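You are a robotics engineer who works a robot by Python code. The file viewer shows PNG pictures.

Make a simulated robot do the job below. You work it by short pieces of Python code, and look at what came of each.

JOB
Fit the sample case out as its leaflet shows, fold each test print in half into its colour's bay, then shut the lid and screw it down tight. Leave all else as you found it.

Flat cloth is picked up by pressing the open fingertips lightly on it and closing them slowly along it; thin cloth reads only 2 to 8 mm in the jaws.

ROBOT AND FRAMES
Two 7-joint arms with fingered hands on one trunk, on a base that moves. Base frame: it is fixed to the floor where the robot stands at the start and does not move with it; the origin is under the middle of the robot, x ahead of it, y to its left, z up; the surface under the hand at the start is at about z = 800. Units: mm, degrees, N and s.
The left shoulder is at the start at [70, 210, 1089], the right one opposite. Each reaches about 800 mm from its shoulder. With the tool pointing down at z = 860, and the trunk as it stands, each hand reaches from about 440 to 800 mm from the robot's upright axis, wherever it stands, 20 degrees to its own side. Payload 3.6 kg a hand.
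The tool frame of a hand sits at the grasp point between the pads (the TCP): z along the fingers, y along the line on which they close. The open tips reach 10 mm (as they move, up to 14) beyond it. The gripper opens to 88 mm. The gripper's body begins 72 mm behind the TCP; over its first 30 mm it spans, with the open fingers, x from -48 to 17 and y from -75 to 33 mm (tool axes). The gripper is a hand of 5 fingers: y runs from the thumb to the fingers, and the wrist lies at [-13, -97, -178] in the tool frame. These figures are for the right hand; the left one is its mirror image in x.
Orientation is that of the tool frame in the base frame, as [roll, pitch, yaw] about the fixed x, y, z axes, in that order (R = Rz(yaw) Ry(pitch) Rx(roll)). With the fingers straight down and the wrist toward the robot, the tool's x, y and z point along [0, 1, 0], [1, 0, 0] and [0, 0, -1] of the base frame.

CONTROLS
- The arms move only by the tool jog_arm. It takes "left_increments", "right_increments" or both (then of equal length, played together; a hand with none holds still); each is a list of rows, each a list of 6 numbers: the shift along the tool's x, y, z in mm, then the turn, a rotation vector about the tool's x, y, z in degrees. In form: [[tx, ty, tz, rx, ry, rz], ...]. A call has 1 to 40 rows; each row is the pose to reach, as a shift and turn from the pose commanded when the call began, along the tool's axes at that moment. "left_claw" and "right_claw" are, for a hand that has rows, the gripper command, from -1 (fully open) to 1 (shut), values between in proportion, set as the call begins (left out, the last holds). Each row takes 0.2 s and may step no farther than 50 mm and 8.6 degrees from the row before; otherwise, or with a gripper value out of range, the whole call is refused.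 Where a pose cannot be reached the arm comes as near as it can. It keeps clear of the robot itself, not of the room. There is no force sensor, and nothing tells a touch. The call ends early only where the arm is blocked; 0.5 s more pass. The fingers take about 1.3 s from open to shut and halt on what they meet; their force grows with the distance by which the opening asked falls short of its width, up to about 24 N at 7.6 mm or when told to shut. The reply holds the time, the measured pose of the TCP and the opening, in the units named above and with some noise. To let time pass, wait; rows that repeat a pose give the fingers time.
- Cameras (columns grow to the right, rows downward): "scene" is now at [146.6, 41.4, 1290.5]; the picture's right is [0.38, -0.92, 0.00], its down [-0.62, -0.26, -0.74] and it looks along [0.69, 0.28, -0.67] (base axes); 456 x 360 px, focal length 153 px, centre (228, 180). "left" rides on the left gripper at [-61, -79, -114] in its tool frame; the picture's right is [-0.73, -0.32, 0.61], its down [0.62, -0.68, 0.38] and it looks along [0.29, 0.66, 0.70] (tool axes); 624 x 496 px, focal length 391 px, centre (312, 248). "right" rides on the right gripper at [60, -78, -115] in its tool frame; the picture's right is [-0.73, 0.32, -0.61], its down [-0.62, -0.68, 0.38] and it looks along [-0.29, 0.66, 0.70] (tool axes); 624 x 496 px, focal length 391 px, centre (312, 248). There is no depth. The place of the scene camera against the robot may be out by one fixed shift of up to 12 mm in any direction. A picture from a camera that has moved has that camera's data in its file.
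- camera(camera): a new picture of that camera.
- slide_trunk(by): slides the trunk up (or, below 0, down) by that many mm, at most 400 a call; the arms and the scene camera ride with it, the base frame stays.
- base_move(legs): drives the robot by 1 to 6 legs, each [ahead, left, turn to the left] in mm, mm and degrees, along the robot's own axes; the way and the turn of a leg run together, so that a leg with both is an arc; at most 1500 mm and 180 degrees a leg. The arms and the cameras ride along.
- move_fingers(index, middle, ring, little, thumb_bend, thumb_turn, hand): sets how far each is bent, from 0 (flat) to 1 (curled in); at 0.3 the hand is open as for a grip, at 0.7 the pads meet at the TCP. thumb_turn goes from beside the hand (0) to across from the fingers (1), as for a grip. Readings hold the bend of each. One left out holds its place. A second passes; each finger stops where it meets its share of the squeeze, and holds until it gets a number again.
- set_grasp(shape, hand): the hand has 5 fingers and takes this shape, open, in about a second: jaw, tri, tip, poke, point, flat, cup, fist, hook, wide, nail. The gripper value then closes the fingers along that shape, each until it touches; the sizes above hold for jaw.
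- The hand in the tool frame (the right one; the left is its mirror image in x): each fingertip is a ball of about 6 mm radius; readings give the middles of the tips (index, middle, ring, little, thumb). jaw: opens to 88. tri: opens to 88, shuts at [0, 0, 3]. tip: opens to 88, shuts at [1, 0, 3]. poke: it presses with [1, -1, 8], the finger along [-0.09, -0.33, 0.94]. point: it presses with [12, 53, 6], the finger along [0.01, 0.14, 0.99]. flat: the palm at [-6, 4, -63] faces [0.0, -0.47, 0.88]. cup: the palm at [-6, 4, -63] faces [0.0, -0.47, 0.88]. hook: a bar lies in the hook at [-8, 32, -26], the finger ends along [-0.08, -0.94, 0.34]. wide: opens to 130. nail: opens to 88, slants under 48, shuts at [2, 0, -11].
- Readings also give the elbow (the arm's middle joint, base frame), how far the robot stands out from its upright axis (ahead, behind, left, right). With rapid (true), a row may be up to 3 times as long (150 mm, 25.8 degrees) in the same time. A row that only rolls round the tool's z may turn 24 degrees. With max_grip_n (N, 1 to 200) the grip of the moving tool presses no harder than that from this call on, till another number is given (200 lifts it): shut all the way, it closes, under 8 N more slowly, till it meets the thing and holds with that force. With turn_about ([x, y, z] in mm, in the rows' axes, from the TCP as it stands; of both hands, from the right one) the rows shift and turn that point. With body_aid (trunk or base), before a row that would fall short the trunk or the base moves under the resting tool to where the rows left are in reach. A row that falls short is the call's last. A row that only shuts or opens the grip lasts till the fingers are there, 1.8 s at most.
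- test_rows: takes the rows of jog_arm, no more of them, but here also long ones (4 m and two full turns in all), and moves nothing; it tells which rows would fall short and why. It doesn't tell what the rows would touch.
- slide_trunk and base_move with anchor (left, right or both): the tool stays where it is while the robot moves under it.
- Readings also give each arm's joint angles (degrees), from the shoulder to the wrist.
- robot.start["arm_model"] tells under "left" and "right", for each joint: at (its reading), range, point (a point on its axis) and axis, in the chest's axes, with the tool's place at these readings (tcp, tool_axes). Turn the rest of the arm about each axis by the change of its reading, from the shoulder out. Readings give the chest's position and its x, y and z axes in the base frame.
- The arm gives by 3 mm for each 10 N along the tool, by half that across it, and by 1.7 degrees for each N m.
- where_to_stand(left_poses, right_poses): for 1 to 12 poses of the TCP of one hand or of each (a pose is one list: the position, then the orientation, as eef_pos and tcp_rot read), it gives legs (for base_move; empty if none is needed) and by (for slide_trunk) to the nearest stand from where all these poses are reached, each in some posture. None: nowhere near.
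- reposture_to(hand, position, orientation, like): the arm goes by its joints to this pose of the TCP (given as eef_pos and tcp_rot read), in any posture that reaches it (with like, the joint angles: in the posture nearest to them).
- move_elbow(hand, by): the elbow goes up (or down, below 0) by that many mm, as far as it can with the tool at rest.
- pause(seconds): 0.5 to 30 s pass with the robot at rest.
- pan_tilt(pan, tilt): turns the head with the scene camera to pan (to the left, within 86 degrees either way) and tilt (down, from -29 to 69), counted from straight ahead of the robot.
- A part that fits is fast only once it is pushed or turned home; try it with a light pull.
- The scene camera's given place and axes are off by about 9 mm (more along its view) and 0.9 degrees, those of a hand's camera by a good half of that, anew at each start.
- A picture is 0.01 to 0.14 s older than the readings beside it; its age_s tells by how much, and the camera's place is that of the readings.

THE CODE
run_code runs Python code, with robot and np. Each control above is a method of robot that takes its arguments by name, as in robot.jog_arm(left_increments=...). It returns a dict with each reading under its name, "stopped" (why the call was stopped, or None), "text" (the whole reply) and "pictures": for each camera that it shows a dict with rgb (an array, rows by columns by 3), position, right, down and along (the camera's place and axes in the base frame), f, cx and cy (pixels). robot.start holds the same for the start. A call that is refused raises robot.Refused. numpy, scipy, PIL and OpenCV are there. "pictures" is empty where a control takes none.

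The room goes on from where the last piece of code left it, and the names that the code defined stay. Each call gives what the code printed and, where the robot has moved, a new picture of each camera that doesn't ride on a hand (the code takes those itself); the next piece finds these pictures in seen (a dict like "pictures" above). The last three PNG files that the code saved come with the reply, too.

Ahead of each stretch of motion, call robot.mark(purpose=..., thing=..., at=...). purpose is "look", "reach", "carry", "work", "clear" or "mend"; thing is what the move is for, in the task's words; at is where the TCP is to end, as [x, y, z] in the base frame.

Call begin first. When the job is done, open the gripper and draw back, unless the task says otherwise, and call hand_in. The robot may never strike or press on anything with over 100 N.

Request:
begin()

```text
The code runs in /workdir/runs/start0.
time: 0.0
left_eef_pos: [345.9, 426.8, 1034.0]
left_tcp_rot: [-179.9, 0.1, 90.1]
left_width: 87.6
left_shape: jaw
left_bend: [0.3, 0.3, 0.3, 0.3, 0.3, 0.97]
left_fingertips: [[-5.4, 48.3, 2.1], [8.7, 50.0, 2.4], [22.7, 49.6, -0.1], [36.1, 48.5, -16.2], [-0.6, -50.5, 0.9]]
left_joint angles: [61.8, 119.7, -45.5, 128.2, 102.3, -60.6, 17.3]
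left_elbow: [-40.1, 484.6, 1173.5]
right_eef_pos: [468.4, 80.6, 985.8]
right_tcp_rot: [-179.9, 0.0, 90.0]
right_width: 87.8
right_shape: jaw
right_bend: [0.3, 0.3, 0.3, 0.3, 0.3, 0.97]
right_fingertips: [[4.4, 48.9, 1.6], [-9.1, 50.6, 3.2], [-22.8, 49.7, -0.3], [-35.6, 47.2, -16.2], [-0.2, -50.3, 0.9]]
right_joint angles: [118.7, 6.7, -104.0, 104.1, -101.9, 77.7, -80.2]
right_elbow: [344.4, -214.9, 1232.8]
trunk travel left (down, up): [-625.0, 315.0]
robot x, y, heading: [-2.2, -0.1, -0.0]
stands out: [531.0, 267.0, 558.0, 277.0]
chest position: [0.9, 2.2, 1089.1]
chest axes: [[1.0, 0.0, -0.0017], [0.0, 1.0, -0.0017], [0.0017, 0.0017, 1.0]]
head pan, tilt: [22.5, 41.9]
at 0 s; pictures: scene
```

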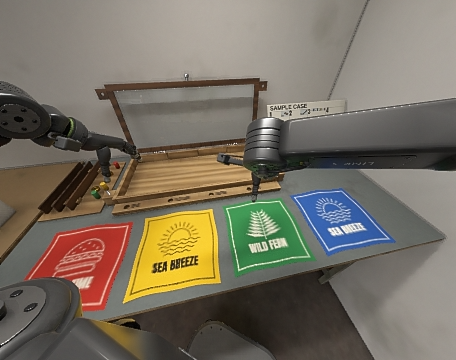

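```python
from PIL import Image
import json
print(robot.start.keys())
print(robot.start["text"])
print(robot.start["arm_model"])
def save(p,name,scale=1):
    im=Image.fromarray(p['rgb'])
    if scale!=1: im=im.resize((int(im.width*scale),int(im.height*scale)),Image.LANCZOS)
    im.save(name)
P={}
for c in ['scene','left','right']:
    r=robot.camera(camera=c)
    p=r['pictures'][c]; P[c]=p
    print(c,{k:v for k,v in p.items() if k!='rgb'})
    save(p,c+'.png',3 if c=='scene' else 2)
```

```text
dict_keys(['stopped', 'text', 'time', 'left_eef_pos', 'left_tcp_rot', 'left_width', 'left_shape', 'left_bend', 'left_fingertips', 'left_joint angles', 'left_elbow', 'right_eef_pos', 'right_tcp_rot', 'right_width', 'right_shape', 'right_bend', 'right_fingertips', 'right_joint angles', 'right_elbow', 'trunk travel left (down, up)', 'robot x, y, heading', 'stands out', 'chest position', 'chest axes', 'head pan, tilt', 'pictures', 'arm_model'])
time: 0.0
left_eef_pos: [345.9, 426.8, 1034.0]
left_tcp_rot: [-179.9, 0.1, 90.1]
left_width: 87.6
left_shape: jaw
left_bend: [0.3, 0.3, 0.3, 0.3, 0.3, 0.97]
left_fingertips: [[-5.4, 48.3, 2.1], [8.7, 50.0, 2.4], [22.7, 49.6, -0.1], [36.1, 48.5, -16.2], [-0.6, -50.5, 0.9]]
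left_joint angles: [61.8, 119.7, -45.5, 128.2, 102.3, -60.6, 17.3]
left_elbow: [-40.1, 484.6, 1173.5]
right_eef_pos: [468.4, 80.6, 985.8]
right_tcp_rot: [-179.9, 0.0, 90.0]
right_width: 87.8
right_shape: jaw
right_bend: [0.3, 0.3, 0.3, 0.3, 0.3, 0.97]
right_fingertips: [[4.4, 48.9, 1.6], [-9.1, 50.6, 3.2], [-22.8, 49.7, -0.3], [-35.6, 47.2, -16.2], [-0.2, -50.3, 0.9]]
right_joint angles: [118.7, 6.7, -104.0, 104.1, -101.9, 77.7, -80.2]
right_elbow: [344.4, -214.9, 1232.8]
trunk travel left (down, up): [-625.0, 315.0]
robot x, y, heading: [-2.2, -0.1, -0.0]
stands out: [531.0, 267.0, 558.0, 277.0]
chest position: [0.9, 2.2, 1089.1]
chest axes: [[1.0, 0.0, -0.0017], [0.0, 1.0, -0.0017], [0.0017, 0.0017, 1.0]]
head pan, tilt: [22.5, 41.9]
{'left': {'at': [61.75, 119.66, -45.53, 128.21, 102.29, -60.63, 17.35], 'range': [[-66.0, 170.0], [-23.0, 147.0], [-147.0, 147.0], [2.0, 144.0], [-164.0, 164.0], [-81.0, 81.0], [-172.0, 172.0]], 'point': [[68.1, 140.5, 0.5], [68.1, 208.4, 0.6], [28.0, 288.3, 22.2], [-40.2, 485.1, 82.2], [55.0, 487.1, 103.7], [244.9, 435.6, 125.7], [278.1, 435.7, 81.8]], 'axis': [[0.0, -1.0, -0.0017], [0.4717, -0.0015, 0.8817], [0.4364, -0.8685, -0.235], [0.2001, 0.3483, -0.9158], [-0.9592, 0.2601, -0.1107], [-0.2377, -0.9541, -0.1824], [-0.6038, -0.0019, 0.7971]], 'slides': [False, False, False, False, False, False, False], 'tcp': [342.3, 423.4, -52.0], 'tool_axes': [[0.0, 1.0, 0.0025], [1.0, 0.0, 0.0025], [0.0025, 0.0025, -1.0]]}, 'right': {'at': [118.7, 6.69, -104.0, 104.15, -101.89, 77.66, -80.22], 'range': [[-66.0, 170.0], [-23.0, 147.0], [-147.0, 147.0], [2.0, 144.0], [-164.0, 164.0], [-81.0, 81.0], [-172.0, 172.0]], 'point': [[68.1, -144.2, 0.0], [68.1, -212.2, -0.1], [148.2, -223.0, 43.9], [341.4, -220.1, 142.1], [367.1, -126.8, 129.5], [366.4, 64.0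, 76.4], [399.6, 64.1, 32.6]], 'axis': [[0.0, -1.0, -0.0017], [0.4818, 0.0015, -0.8763], [0.8703, -0.1173, 0.4783], [-0.4428, 0.2387, 0.8643], [-0.0037, 0.9634, -0.268], [-0.7862, -0.1684, -0.5946], [0.6029, 0.0021, -0.7978]], 'slides': [False, False, False, False, False, False, False], 'tcp': [463.5, 77.1, -101.2], 'tool_axes': [[-0.0001, 1.0, 0.0026], [1.0, 0.0001, 0.0014], [0.0014, 0.0026, -1.0]]}}
scene {'position': array([ 146.6,   41.4, 1290.5]), 'right': array([ 3.833e-01, -9.236e-01,  9.000e-04]), 'down': array([-0.618 , -0.2572, -0.7429]), 'along': array([ 0.6864,  0.2842, -0.6694]), 'f': 153.0, 'cx': 228.0, 'cy': 180.0, 'age_s': 0.048}
left {'position': array([ 267.3,  365.7, 1148. ]), 'right': array([-0.3235, -0.7263, -0.6066]), 'down': array([-0.6809,  0.6238, -0.3837]), 'along': array([ 0.657 ,  0.2889, -0.6963]), 'f': 391.1, 'cx': 312.0, 'cy': 248.0, 'age_s': 0.037}
right {'position': array([ 389.7,  140. , 1101.7]), 'right': array([ 0.324 , -0.7259,  0.6067]), 'down': array([-0.6828, -0.6233, -0.3811]), 'along': array([ 0.6548, -0.2909, -0.6976]), 'f': 391.1, 'cx': 312.0, 'cy': 248.0, 'age_s': 0.048}
at 0 s; pictures: scene.png, left.png, right.png
```

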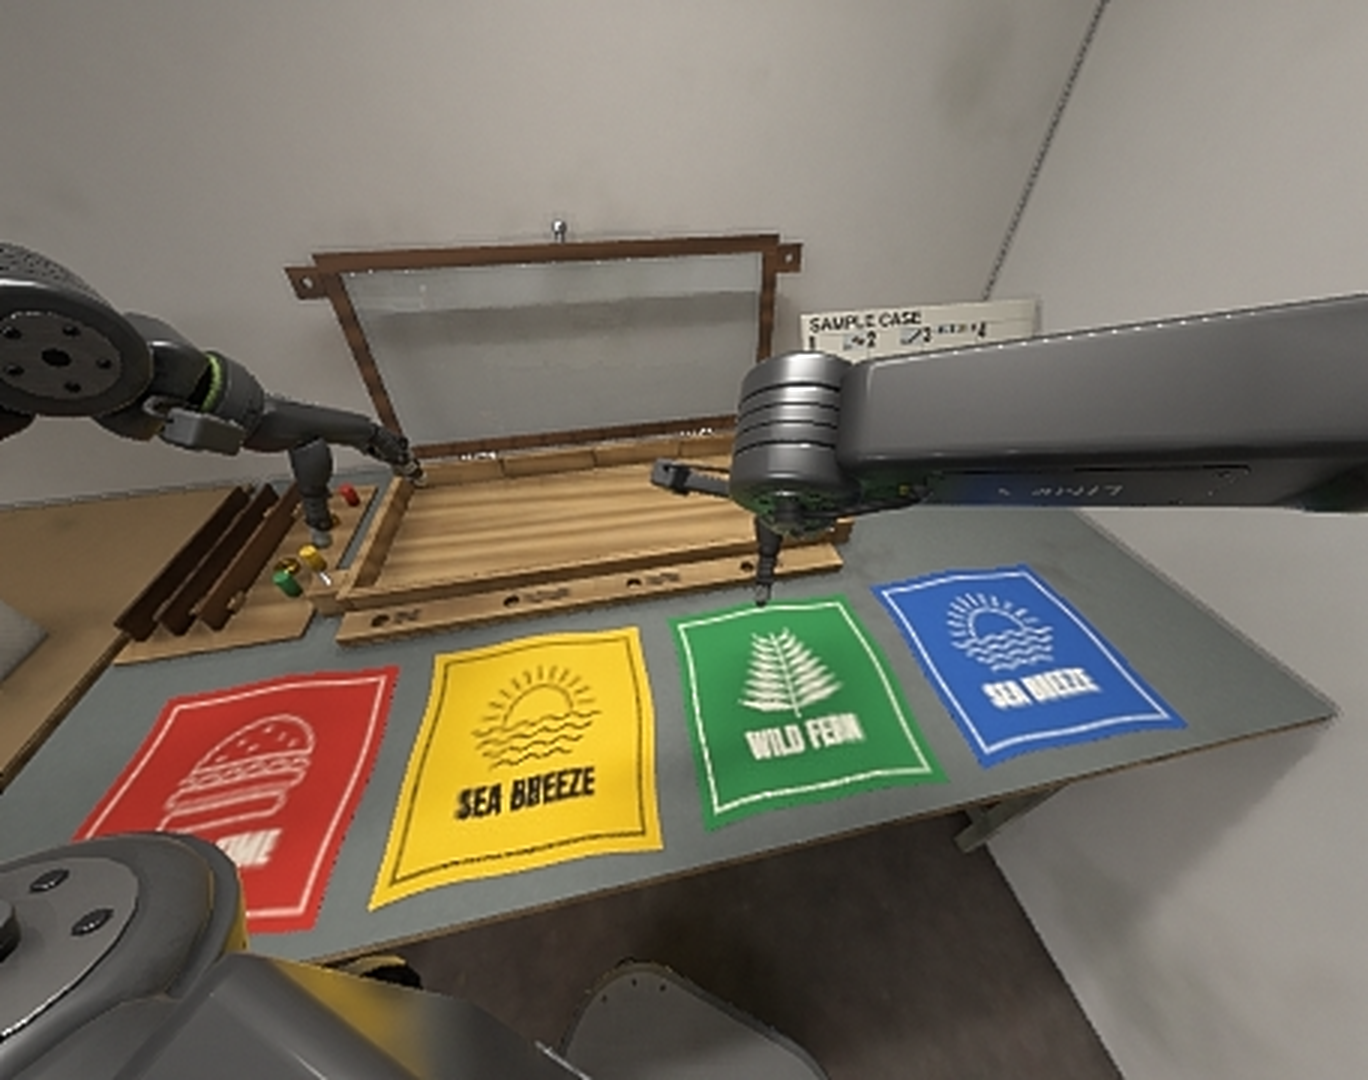

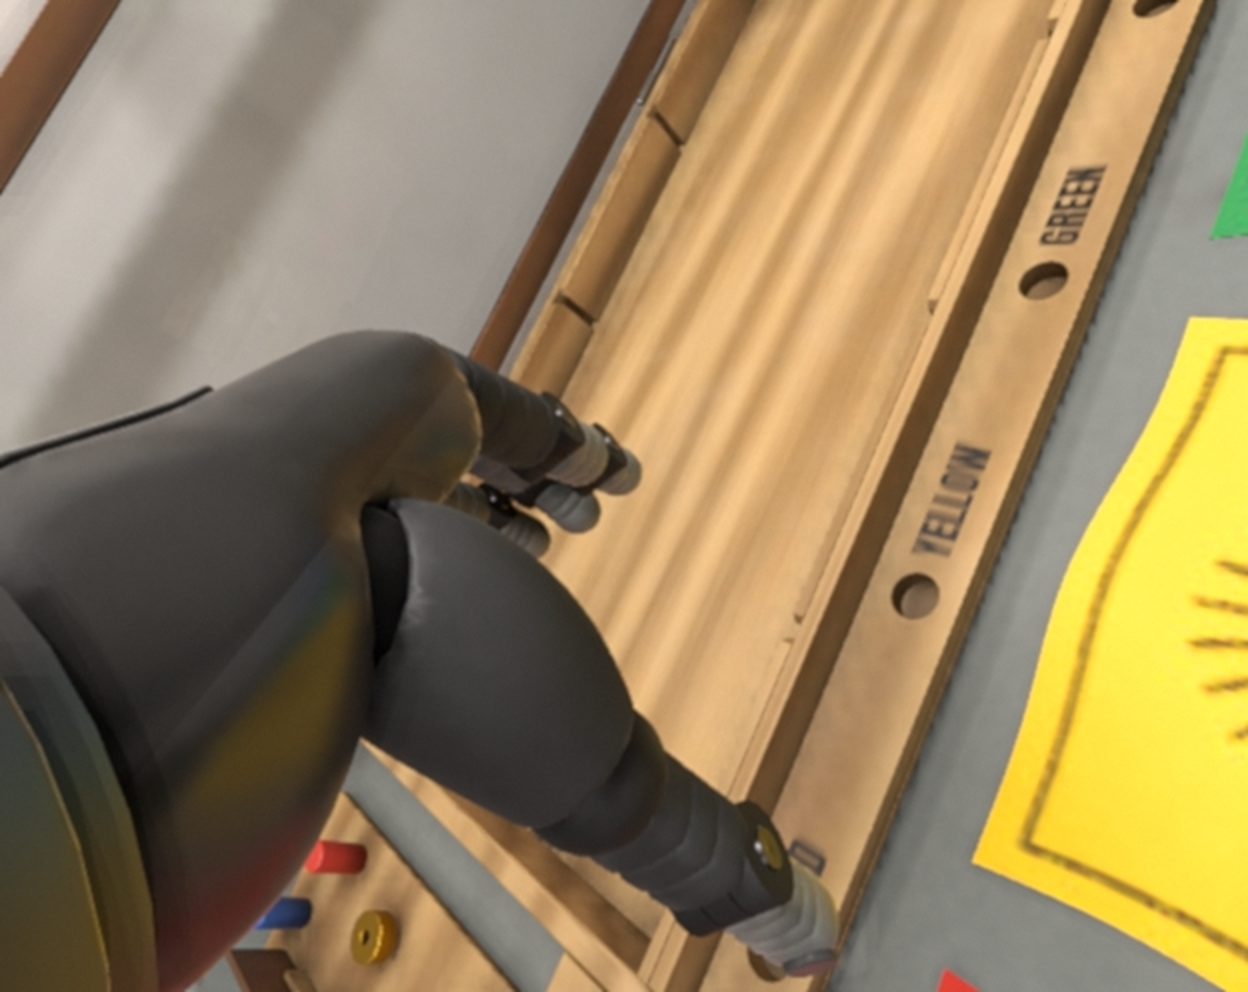

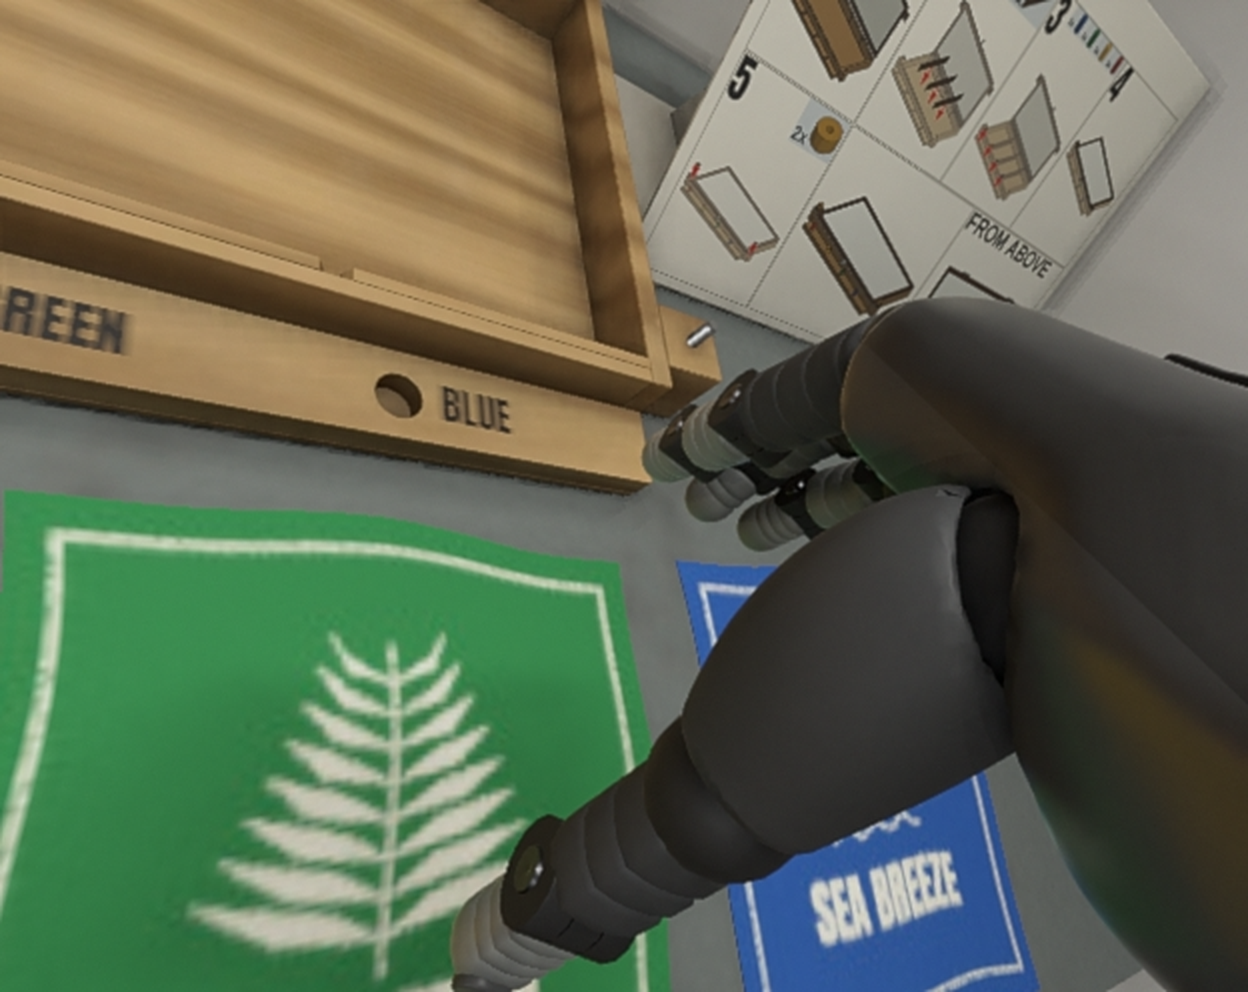

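```python
import cv2, pickle
from scipy.spatial.transform import Rotation as Rot
def ray(p,u,v):
    d=p['along']+p['right']*(u-p['cx'])/p['f']+p['down']*(v-p['cy'])/p['f']
    return d/np.linalg.norm(d)
def hit(p,u,v,z):
    d=ray(p,u,v); o=p['position']; return o+d*(z-o[2])/d[2]
def proj(p,X):
    X=np.asarray(X,float)-p['position']
    w=X@p['along']
    return np.stack([p['cx']+p['f']*(X@p['right'])/w, p['cy']+p['f']*(X@p['down'])/w],-1)
def tri(obs):
    A=np.zeros((3,3));b=np.zeros(3)
    for p,u,v in obs:
        d=ray(p,u,v);M=np.eye(3)-np.outer(d,d);A+=M;b+=M@p['position']
    X=np.linalg.solve(A,b)
    return X,[np.round(proj(p,X)-[u,v],1) for p,u,v in obs]
def topmap(p,z,x0,x1,y0,y1,s=1.0,grid=50,name=None):
    # up = +x, left = +y
    xs=np.arange(x1,x0,-1/s); ys=np.arange(y1,y0,-1/s)
    Xg,Yg=np.meshgrid(xs,ys,indexing='ij')
    W=np.stack([Xg,Yg,np.full_like(Xg,z)],-1)
    uv=proj(p,W).astype(np.float32)
    w=(W-p['position'])@p['along']
    uv[w<=0]=-10
    im=cv2.remap(p['rgb'],uv[...,0],uv[...,1],cv2.INTER_CUBIC)
    im=np.ascontiguousarray(im)
    if grid:
        ov=im.copy()
        for x in np.arange(np.ceil(x0/grid)*grid,x1,grid):
            r=int(round((x1-x)*s)); cv2.line(ov,(0,r),(im.shape[1],r),(0,255,255),1)
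        for y in np.arange(np.ceil(y0/grid)*grid,y1,grid):
            c=int(round((y1-y)*s)); cv2.line(ov,(c,0),(c,im.shape[0]),(0,255,255),1)
        im=cv2.addWeighted(ov,0.3,im,0.7,0)
        for x in np.arange(np.ceil(x0/grid)*grid,x1,grid):
            r=int(round((x1-x)*s)); cv2.putText(im,str(int(x)),(2,r-2),0,0.4,(255,255,255),1)
        for y in np.arange(np.ceil(y0/grid)*grid,y1,grid):
            c=int(round((y1-y)*s)); cv2.putText(im,str(int(y)),(c+2,12),0,0.4,(255,255,255),1)
    if name: Image.fromarray(im).save(name)
    return im
def crop(p,u0,v0,u1,v1,s,name,grid=0):
    im=cv2.resize(p['rgb'][v0:v1,u0:u1],None,fx=s,fy=s,interpolation=cv2.INTER_CUBIC)
    if grid:
        ov=im.copy()
        for u in range(int(np.ceil(u0/grid)*grid),u1,grid):
            c=int((u-u0+.5)*s); cv2.line(ov,(c,0),(c,im.shape[0]),(0,255,255),1)
        for v in range(int(np.ceil(v0/grid)*grid),v1,grid):
            r=int((v-v0+.5)*s); cv2.line(ov,(0,r),(im.shape[1],r),(0,255,255),1)
        im=cv2.addWeighted(ov,0.25,im,0.75,0)
        for u in range(int(np.ceil(u0/grid)*grid),u1,grid):
            c=int((u-u0+.5)*s); cv2.putText(im,str(u),(c+2,12),0,0.4,(255,255,255),1)
        for v in range(int(np.ceil(v0/grid)*grid),v1,grid):
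            r=int((v-v0+.5)*s); cv2.putText(im,str(v),(2,r-2),0,0.4,(255,255,255),1)
    Image.fromarray(im).save(name)
    return im
P0=dict(P)
topmap(P['scene'],800,150,1000,-500,900,1.0,name='a.png')
crop(P['right'],310,0,624,200,4,'b.png')
crop(P['scene'],20,140,150,240,10,'c.png',10)
```

```text
at 0 s; pictures: a.png, b.png, c.png
```

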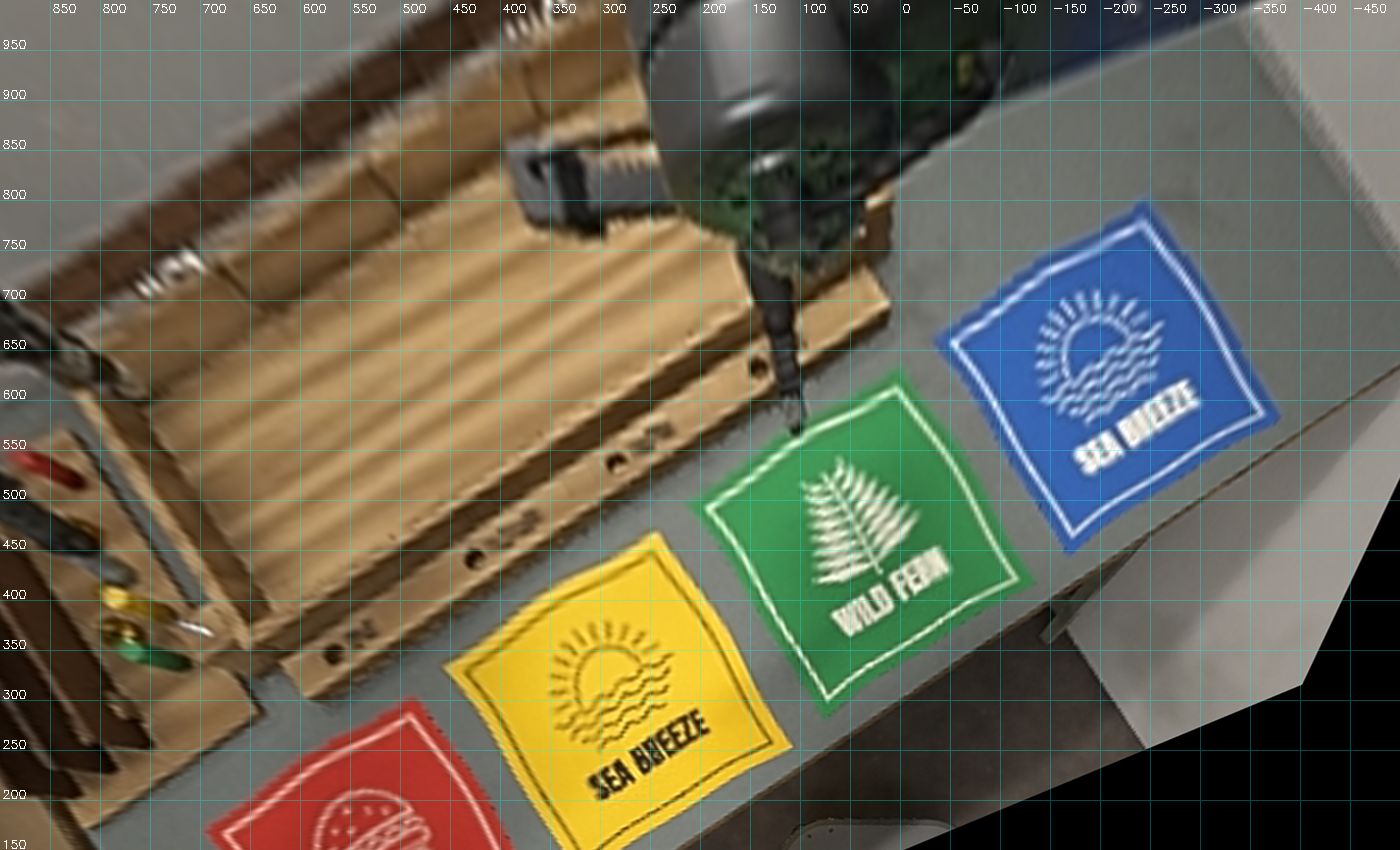

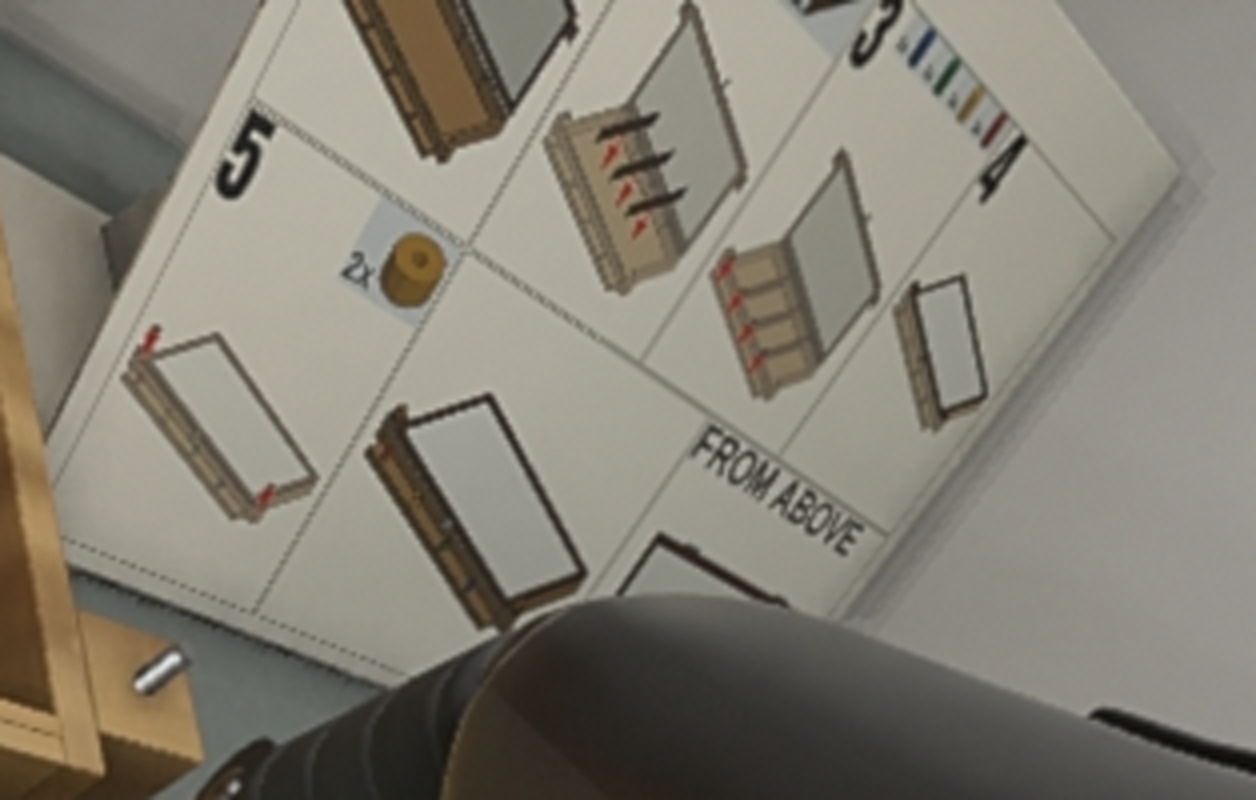

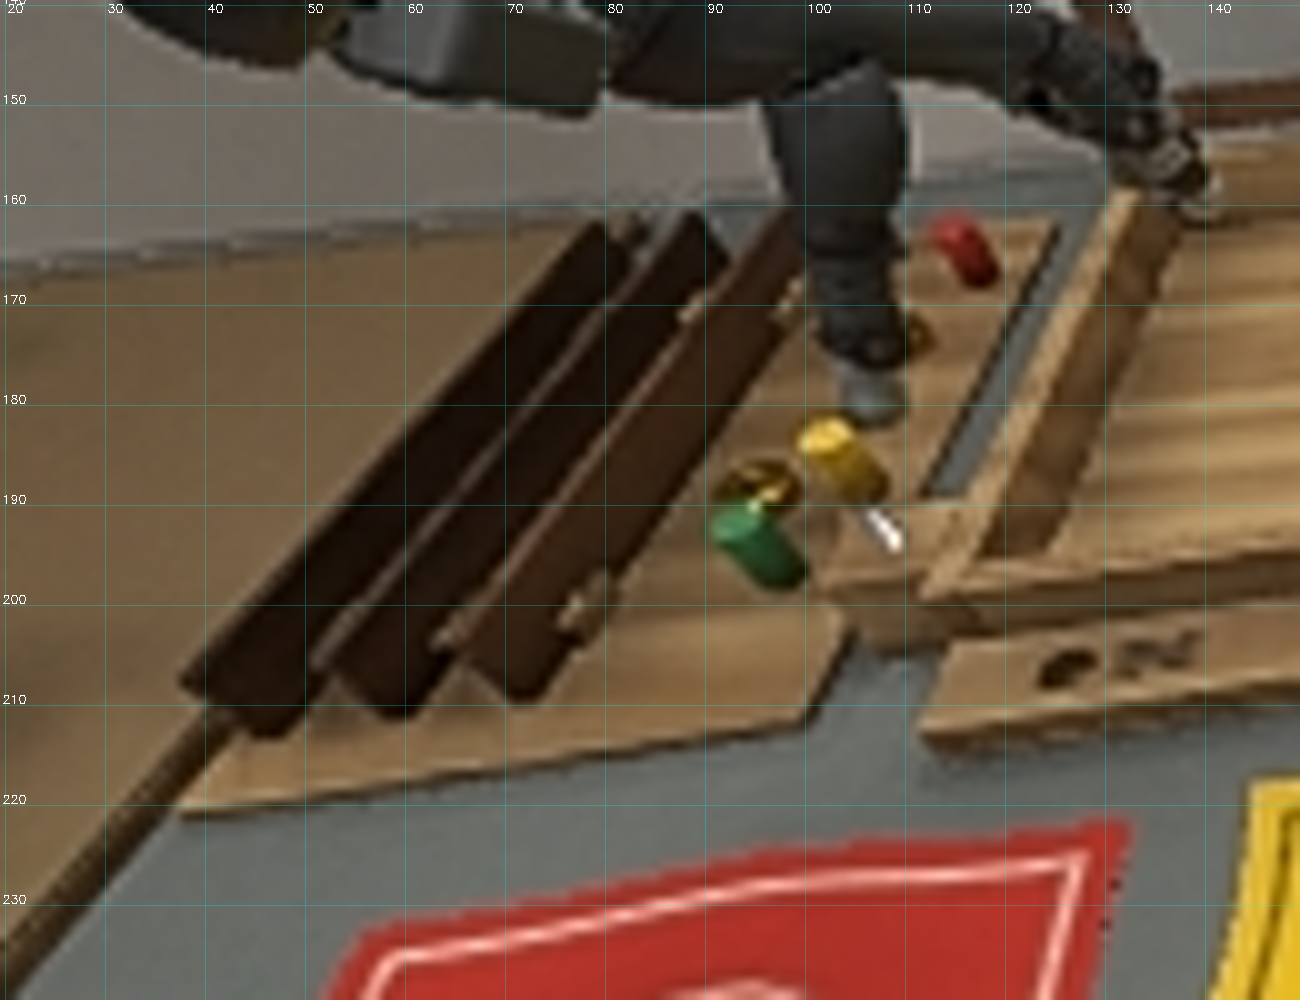

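```python
robot.mark(purpose="look",thing="parts of the sample case",at=[346,427,1034])
r=robot.pan_tilt(pan=65,tilt=42)
print(r['text'])
p=robot.camera(camera='scene')['pictures']['scene']; P1=p
save(p,'a.png',3)
```

```text
time: 1.5
left_eef_pos: [345.7, 426.8, 1034.3]
left_tcp_rot: [-179.9, 0.1, 90.1]
left_width: 87.6
left_shape: jaw
left_bend: [0.3, 0.3, 0.3, 0.3, 0.3, 0.97]
left_fingertips: [[-5.4, 48.3, 2.1], [8.7, 50.0, 2.4], [22.7, 49.6, -0.1], [36.1, 48.5, -16.2], [-0.6, -50.5, 0.9]]
left_joint angles: [61.7, 119.6, -45.5, 128.1, 102.4, -60.7, 17.3]
left_elbow: [-40.1, 484.6, 1173.5]
right_eef_pos: [468.9, 80.3, 986.1]
right_tcp_rot: [-179.8, 0.1, 90.0]
right_width: 87.8
right_shape: jaw
right_bend: [0.3, 0.3, 0.3, 0.3, 0.3, 0.97]
right_fingertips: [[4.4, 48.9, 1.6], [-9.1, 50.6, 3.2], [-22.8, 49.7, -0.3], [-35.6, 47.2, -16.2], [-0.2, -50.3, 0.9]]
right_joint angles: [118.7, 6.7, -104.0, 104.0, -101.8, 77.7, -80.4]
right_elbow: [344.4, -214.9, 1232.8]
trunk travel left (down, up): [-625.0, 315.0]
robot x, y, heading: [-2.2, -0.1, -0.0]
stands out: [531.0, 267.0, 558.0, 277.0]
chest position: [0.9, 2.2, 1089.1]
chest axes: [[1.0, 0.0, -0.0017], [0.0, 1.0, -0.0018], [0.0017, 0.0018, 1.0]]
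head pan, tilt: [65.0, 42.1]
at 1 s; pictures: scene, a.png
```

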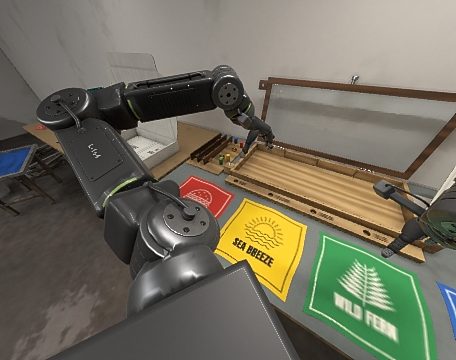

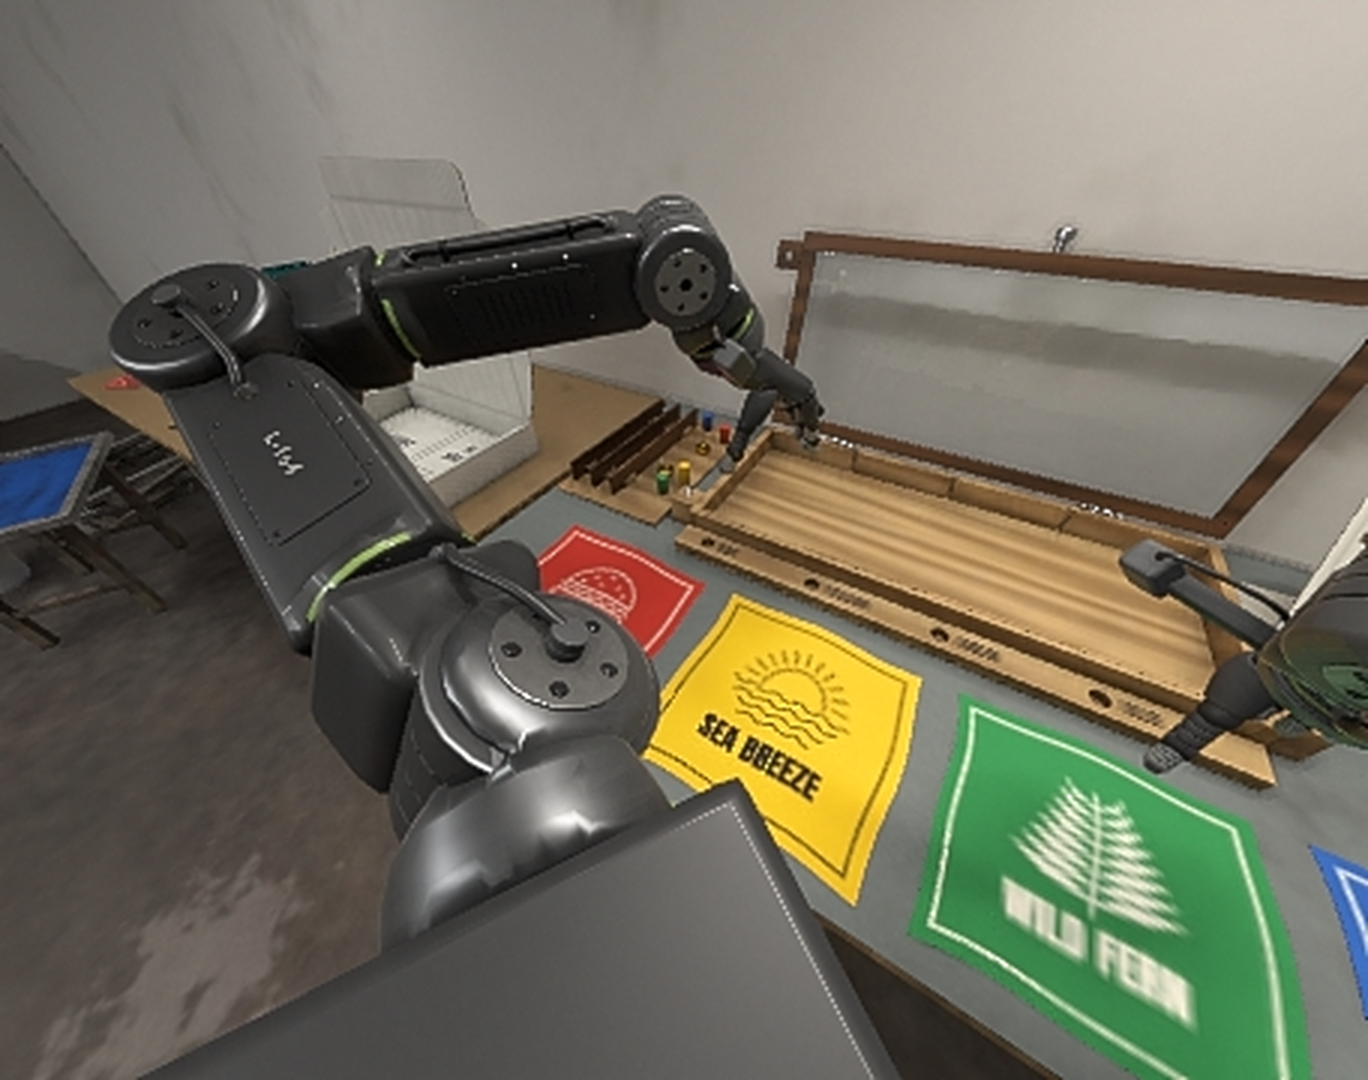

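```python
s=P0['scene']
a=hit(s,310/3-.33,962/3-.33,800);b=hit(s,1335/3-.33,710/3-.33,800)
print(a,b,np.degrees(np.arctan2(*(b-a)[[0,1]]*[1,-1])))
# ledge front edge
a=hit(s,340/3-.33,638/3-.33,815);b=hit(s,842/3-.33,565/3-.33,815)
print(a,b,np.degrees(np.arctan2(*(b-a)[[0,1]]*[1,-1])))
TH=32.5
def Rz(a): return Rot.from_euler('z',a,degrees=True).as_matrix()
RT=Rz(TH)
def T(X): return np.asarray(X,float)@RT      # base->table
def B(X): return np.asarray(X,float)@RT.T    # table->base
def tp(p):
    q=dict(p)
    for k in ['position','right','down','along']: q[k]=T(p[k])
    return q
S0,L0,R0,S1=tp(P0['scene']),tp(P0['left']),tp(P0['right']),tp(P1)
topmap(S0,800,200,1100,-800,800,0.85,name='a.png')
topmap(L0,815,450,950,-200,600,1.6,name='b.png')
topmap(R0,815,350,950,-700,0,1.6,name='c.png')
```

```text
[ 76.34092197 332.76546216 800.        ] [ 668.3428816  -541.18348371  800.        ] 34.113215951328506
[300.49841467 572.63196715 815.        ] [673.97551805  11.04820714 815.        ] 33.62559704952162
at 1 s; pictures: a.png, b.png, c.png
```

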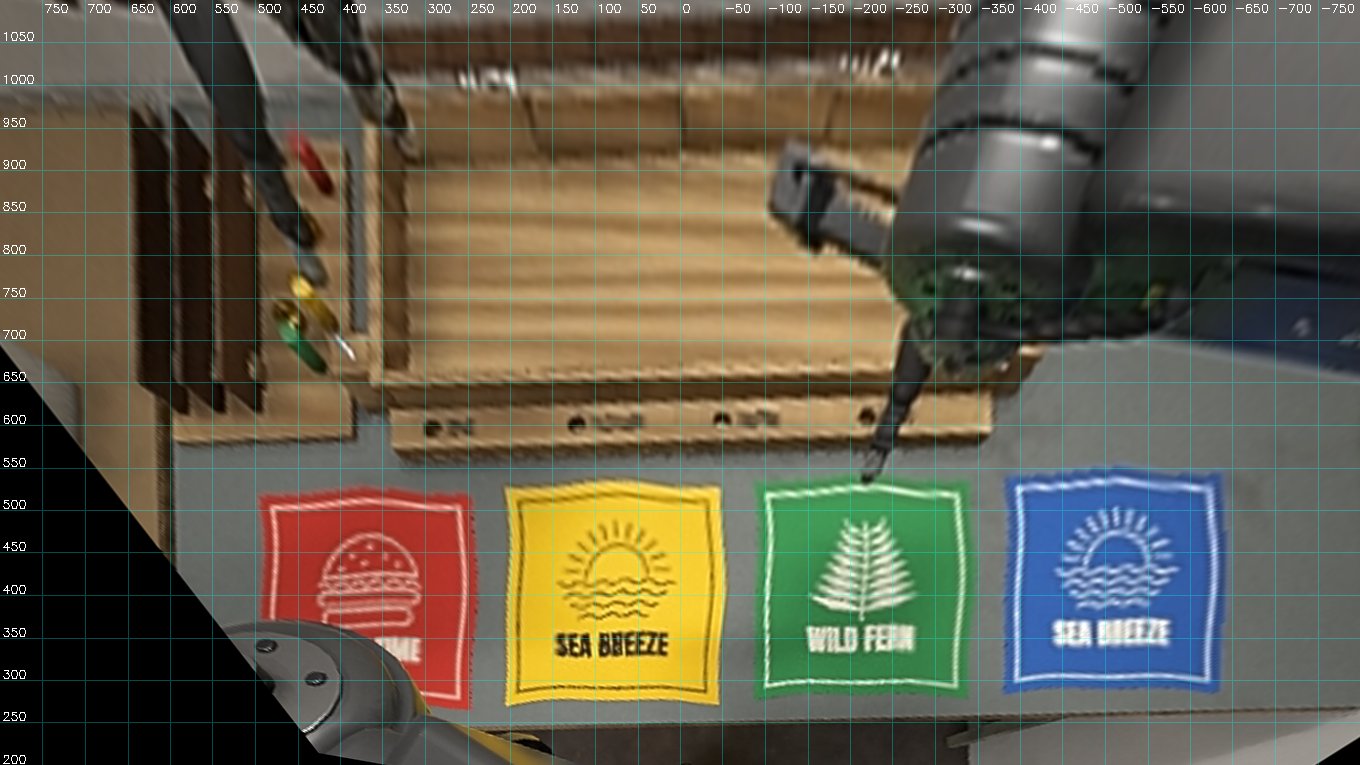

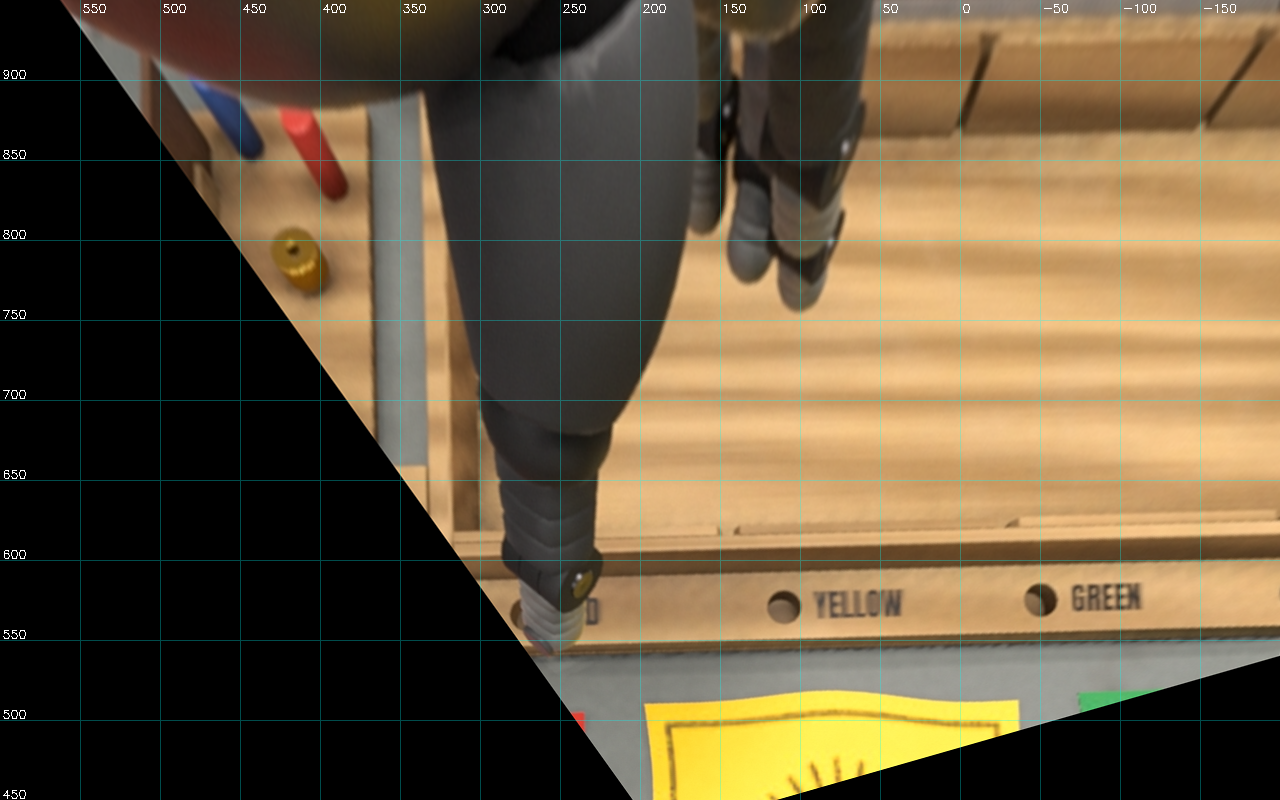

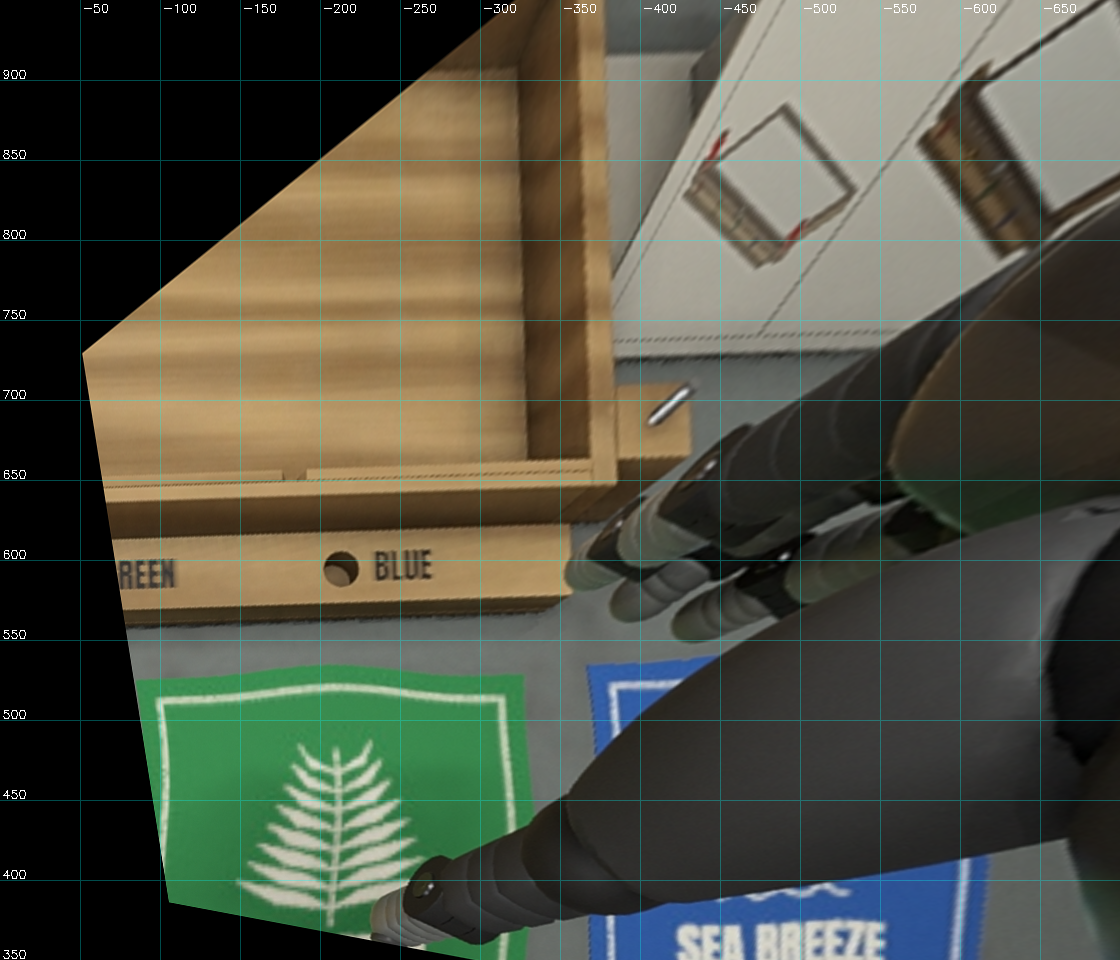

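```python
lib=r'''
import numpy as np, cv2, pickle
from PIL import Image
from scipy.spatial.transform import Rotation as Rot, Slerp
from scipy.optimize import least_squares
TH=34.0
def Rz(a): return Rot.from_euler('z',a,degrees=True).as_matrix()
def Rx(a): return Rot.from_euler('x',a,degrees=True).as_matrix()
def Ry(a): return Rot.from_euler('y',a,degrees=True).as_matrix()
RT=Rz(TH)
def T(X): return np.asarray(X,float)@RT
def B(X): return np.asarray(X,float)@RT.T
D0=np.array([[0,1,0],[1,0,0],[0,0,-1.]]).T
def ori(yaw,ty=0,tx=0): return Rz(yaw)@D0@Ry(ty)@Rx(tx)
def unori(R):
    a=Rot.from_matrix(D0.T@R).as_euler('ZYX',degrees=True); return np.round([-a[0],a[1],a[2]],1)
def rv(R): return Rot.from_matrix(R).as_rotvec(degrees=True)
def vr(v): return Rot.from_rotvec(v,degrees=True).as_matrix()
AM=robot.start['arm_model']
def _rod(a,t):
    K=np.array([[0,-a[2],a[1]],[a[2],0,-a[0]],[-a[1],a[0],0]]); return np.eye(3)+np.sin(t)*K+(1-np.cos(t))*K@K
_M={h:dict(at=np.array(AM[h]['at']),pt=np.array(AM[h]['point']),ax=np.array([np.array(a)/np.linalg.norm(a) for a in AM[h]['axis']]),rg=np.array(AM[h]['range']),tcp=np.array(AM[h]['tcp']),R=Rot.from_matrix(np.array(AM[h]['tool_axes']).T).as_matrix()) for h in ['left','right']}
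def fk(h,q,jac=False):
    m=_M[h]; R=np.eye(3); t=np.zeros(3); pts=[];axs=[]
    for i in range(7):
        pts.append(R@m['pt'][i]+t); axs.append(R@m['ax'][i])
        Ri=_rod(m['ax'][i],np.radians(q[i]-m['at'][i]))
        t=t+R@(m['pt'][i]-Ri@m['pt'][i]); R=R@Ri
    p=R@m['tcp']+t; Rt=R@m['R']; pts=np.array(pts); axs=np.array(axs)
    if jac:
        J=np.vstack([np.cross(axs,p-pts).T,axs.T*200])
        return p,Rt,pts,J
    return p,Rt,pts
def ik(h,p,R,q0,it=60,center=0.0):
    m=_M[h]; q=np.array(q0,float); lo,hi=m['rg'][:,0]+1,m['rg'][:,1]-1
    mid=(lo+hi)/2; hw=(hi-lo)/2
    for k in range(it):
        pp,RR,pts,J=fk(h,q,True)
        e=np.r_[p-pp,Rot.from_matrix(R@RR.T).as_rotvec()*200]
        w=np.ones(7)
        for _ in range(3):
            Jw=J*w; Ji=(Jw.T@np.linalg.inv(Jw@Jw.T+25*np.eye(6)))*w[:,None]
            dq=Ji@e
            if center and k<it-8:
                g=-((q-mid)/hw)**5*center; dq=dq+(np.eye(7)-Ji@J)@(g*w)
            bad=((q<=lo+1e-6)&(dq<0))|((q>=hi-1e-6)&(dq>0))
            if not (bad&(w>0)).any(): break
            w[bad]=0
        dq=np.degrees(dq); s=np.abs(dq).max()
        if s>15: dq*=15/s
        q=np.clip(q+dq,lo,hi)
        if s<0.02 and (not center or k>=it-8): break
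    pp,RR,pts=fk(h,q)
    return q,np.linalg.norm(p-pp),np.linalg.norm(rv(R@RR.T)),pts
def tochest(stand,p,R):
    # stand: u,v,heading(table),chest z
    Rc=Rz(stand[2]); return Rc.T@(np.asarray(p,float)-[stand[0],stand[1],stand[3]]),Rc.T@R
def margin(h,q):
    rg=_M[h]['rg']; return float(np.min(np.minimum(q-rg[:,0],rg[:,1]-q)))
ST={}
CMD={}
def upd(r):
    for k,v in r.items():
        if k not in('pictures',): ST[k]=v
    return r
def meas(h):
    return T(ST[h+'_eef_pos']),RT.T@Rot.from_euler('xyz',ST[h+'_tcp_rot'],degrees=True).as_matrix()
def sync(h=None):
    for k in ([h] if h else ['left','right']): CMD[k]=meas(k)
def stand():
    c=T(ST['chest position']); return np.array([c[0],c[1],ST['robot x, y, heading'][2]-TH,c[2]])
def show(hs=('left','right')):
    for h in hs:
        p,R=meas(h); print(h,np.round(p,1),unori(R),'w',ST[h+'_width'],'dcmd',np.round(p-CMD[h][0],1),np.round(rv(R@CMD[h][1].T),1),'q',np.round(ST[h+'_joint angles']).astype(int).tolist(),'elb',np.round(T(ST[h+'_elbow'])))
    print('t',ST['time'],'stand',np.round(stand(),1),'stopped',ST.get('stopped'))
def dense(p0,R0,wps,blend=40):
    P=[np.asarray(p0,float)]+[np.asarray(w[0],float) for w in wps]; Rs=[R0]+[w[1] for w in wps]
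    L=[max(np.linalg.norm(P[i+1]-P[i]),np.linalg.norm(rv(Rs[i].T@Rs[i+1]))*5.8,1e-3) for i in range(len(P)-1)]
    S=np.r_[0,np.cumsum(L)]; sl=Slerp(S,Rot.from_matrix(Rs)); P=np.array(P)
    def f(s):
        s=float(np.clip(s,0,S[-1]))
        pos=np.array([np.interp(s,S,P[:,k]) for k in range(3)])
        for i in range(1,len(P)-1):
            b=min(blend,L[i-1]*.45,L[i]*.45)
            if b>0 and abs(s-S[i])<b:
                t=(s-S[i]+b)/(2*b); A=P[i]+(P[i-1]-P[i])*b/L[i-1]; C=P[i]+(P[i+1]-P[i])*b/L[i]
                pos=(1-t)**2*A+2*t*(1-t)*P[i]+t*t*C
        return pos,sl(s).as_matrix()
    return f,S[-1]
def sched(L,step,n=None):
    if n is None: n=max(1,int(np.ceil(L/step+ (1.0 if L>2*step else 0))))
    w=np.ones(n)
    if n>=4: w[0]=.6; w[-1]=.45
    return np.cumsum(w)/w.sum()
def torows(h,poses):
    p0,R0=CMD[h]
    return [np.r_[R0.T@(p-p0),rv(R0.T@R)].tolist() for p,R in poses]
def plan(left=None,right=None,step=42,blend=40,n=None):
    F={h:dense(*CMD[h],w,blend) for h,w in (('left',left),('right',right)) if w}
    fr=sched(max(L for f,L in F.values()),step,n)
    return {h:[f(L*x) for x in fr] for h,(f,L) in F.items()}
def play(pl,lc=None,rc=None,quiet=False,**kw):
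    N=len(next(iter(pl.values())))
    for a in range(0,N,40):
        args={h+'_increments':torows(h,ps[a:a+40]) for h,ps in pl.items()}
        if lc is not None: args['left_claw']=lc
        if rc is not None: args['right_claw']=rc
        r=upd(robot.jog_arm(**args,**kw))
        for h,ps in pl.items(): CMD[h]=ps[a:a+40][-1]
        if r['stopped']:
            print('STOPPED',r['stopped']); print(r['text'][:600]); sync(); break
    if not quiet: show(pl.keys())
    return r
def go(left=None,right=None,step=42,blend=40,n=None,lc=None,rc=None,quiet=False,**kw):
    return play(plan(left,right,step,blend,n),lc,rc,quiet,**kw)
def test(left=None,right=None,step=42,blend=40):
    pl=plan(left,right,step,blend)
    r=robot.test_rows(**{h+'_increments':torows(h,ps[:40]) for h,ps in pl.items()})
    print(r['text']); return r
def hold(h,n=1): return [CMD[h]]*n
def claw(w,full=88.): return float(np.clip(1-2*w/full,-1,1))
def mark(purpose,thing,at): robot.mark(purpose=purpose,thing=thing,at=[float(x) for x in np.round(B(at))])
PICS={}
def tp(p):
    q=dict(p)
    for k in ['position','right','down','along']: q[k]=T(p[k])
    return q
def snap(c,name):
    r=robot.camera(camera=c); upd({k:v for k,v in r.items() if k!='stopped'}); p=tp(r['pictures'][c]); p['cam']=c; p['name']=name
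    p['st']={k:v for k,v in ST.items() if k!='text'}
    PICS[name]=p; return p
def drive(u,v,hd,**kw):
    x,y,h=ST['robot x, y, heading']; d=Rz(h).T@(B([u,v,0])-[x,y,0]); dh=hd+TH-h
    r=upd(robot.base_move(legs=[[float(d[0]),float(d[1]),float(dh)]],**kw)); sync(); 
    if r['stopped']: print(r['text'][:500])
    return r
'''
open('lib.py','w').write(lib); exec(lib)
upd(robot.start); 
for n,p in P0.items():
    q=tp(p); q['cam']=n; q['name']=n[0].upper()+'0'; q['st']={k:v for k,v in ST.items() if k!='text'}; PICS[q['name']]=q
r=snap('scene','S1'); print(ST.keys()); sync(); show()
S0,L0,R0,S1=[PICS[k] for k in['S0','L0','R0','S1']]
for z in (1130,1160,1190): print('chest corner',B(hit(S1,245,261,z)))
print('holeY',tri([(S0,511/3-.33,600/3-.33),(L0,915/2-.25,596/2-.25),(S1,811/3-.33,583/3-.33)]))
print('holeB',tri([(S0,747/3-.33,566/3-.33),(R0,398/2-.25,396/2-.25),(L0,1155/2,2),(S1,1099/3-.33,696/3-.33)]))
print('green corner',tri([(S0,668/3-.33,618/3-.33),(R0,6/2-.25,490/2-.25),(L0,1211/2,238/2),(S1,960/3-.33,694/3-.33)]))
print('leaflet', hit(R0,650/2,267/2,800),hit(R0,830/2,342/2,800))
for u in (800,850,900):
    for uv in [(1215/2,88/2)]:
        d=ray(R0,*uv); print(R0['position']+d*(u-R0['position'][0])/d[0])
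print(tri([(R0,1215/2,88/2),(S0,1040/3,298/3)]))
```

```text
dict_keys(['stopped', 'text', 'time', 'left_eef_pos', 'left_tcp_rot', 'left_width', 'left_shape', 'left_bend', 'left_fingertips', 'left_joint angles', 'left_elbow', 'right_eef_pos', 'right_tcp_rot', 'right_width', 'right_shape', 'right_bend', 'right_fingertips', 'right_joint angles', 'right_elbow', 'trunk travel left (down, up)', 'robot x, y, heading', 'stands out', 'chest position', 'chest axes', 'head pan, tilt', 'arm_model', 'taken'])
left [ 525.4  160.4 1034. ] [-33.9  -0.1   0.1] w 87.6 dcmd [0. 0. 0.] [0. 0. 0.] q [62, 120, -46, 128, 102, -61, 17] elb [ 238.  424. 1174.]
right [ 433.4 -195.1  985.8] [-34.    0.    0.1] w 87.8 dcmd [0. 0. 0.] [0. 0. 0.] q [119, 7, -104, 104, -102, 78, -80] elb [ 165. -371. 1233.]
t 0.0 stand [   2.     1.3  -34.  1089.1] stopped None
chest corner [ 134.92936496  140.04797793 1130.        ]
chest corner [ 127.52223848  131.53180468 1160.        ]
chest corner [ 120.11511201  123.01563142 1190.        ]
holeY (array([565.39839733,  95.67352663, 841.93602101]), [array([-0.7,  0.2]), array([-2.8, -6.5]), array([-0.7,  0.6])])
holeB (array([ 579.35967468, -224.746414  ,  824.51533952]), [array([-0.4,  0.4]), array([0.9, 3. ]), array([-7.1, -8.8]), array([-2.3,  1.2])])
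green corner (array([ 522.83620596, -100.1276165 ,  807.35726524]), [array([-0.4,  0.5]), array([2.3, 4.6]), array([-6.1, -7.6]), array([-1.6,  0.1])])
leaflet [ 744.39675391 -418.4760671   800.        ] [ 743.0278143  -614.89034572  800.        ]
[ 800.         -698.89754093 1080.31762039]
[ 850.         -773.78337058 1077.63568459]
[ 900.         -848.66920023 1074.95374879]
(array([ 880.55538489, -825.45873814, 1072.78214235]), [array([-1. ,  3.1]), array([-0.4, -0.8])])
at 1 s; pictures: none, as the robot has not moved
```

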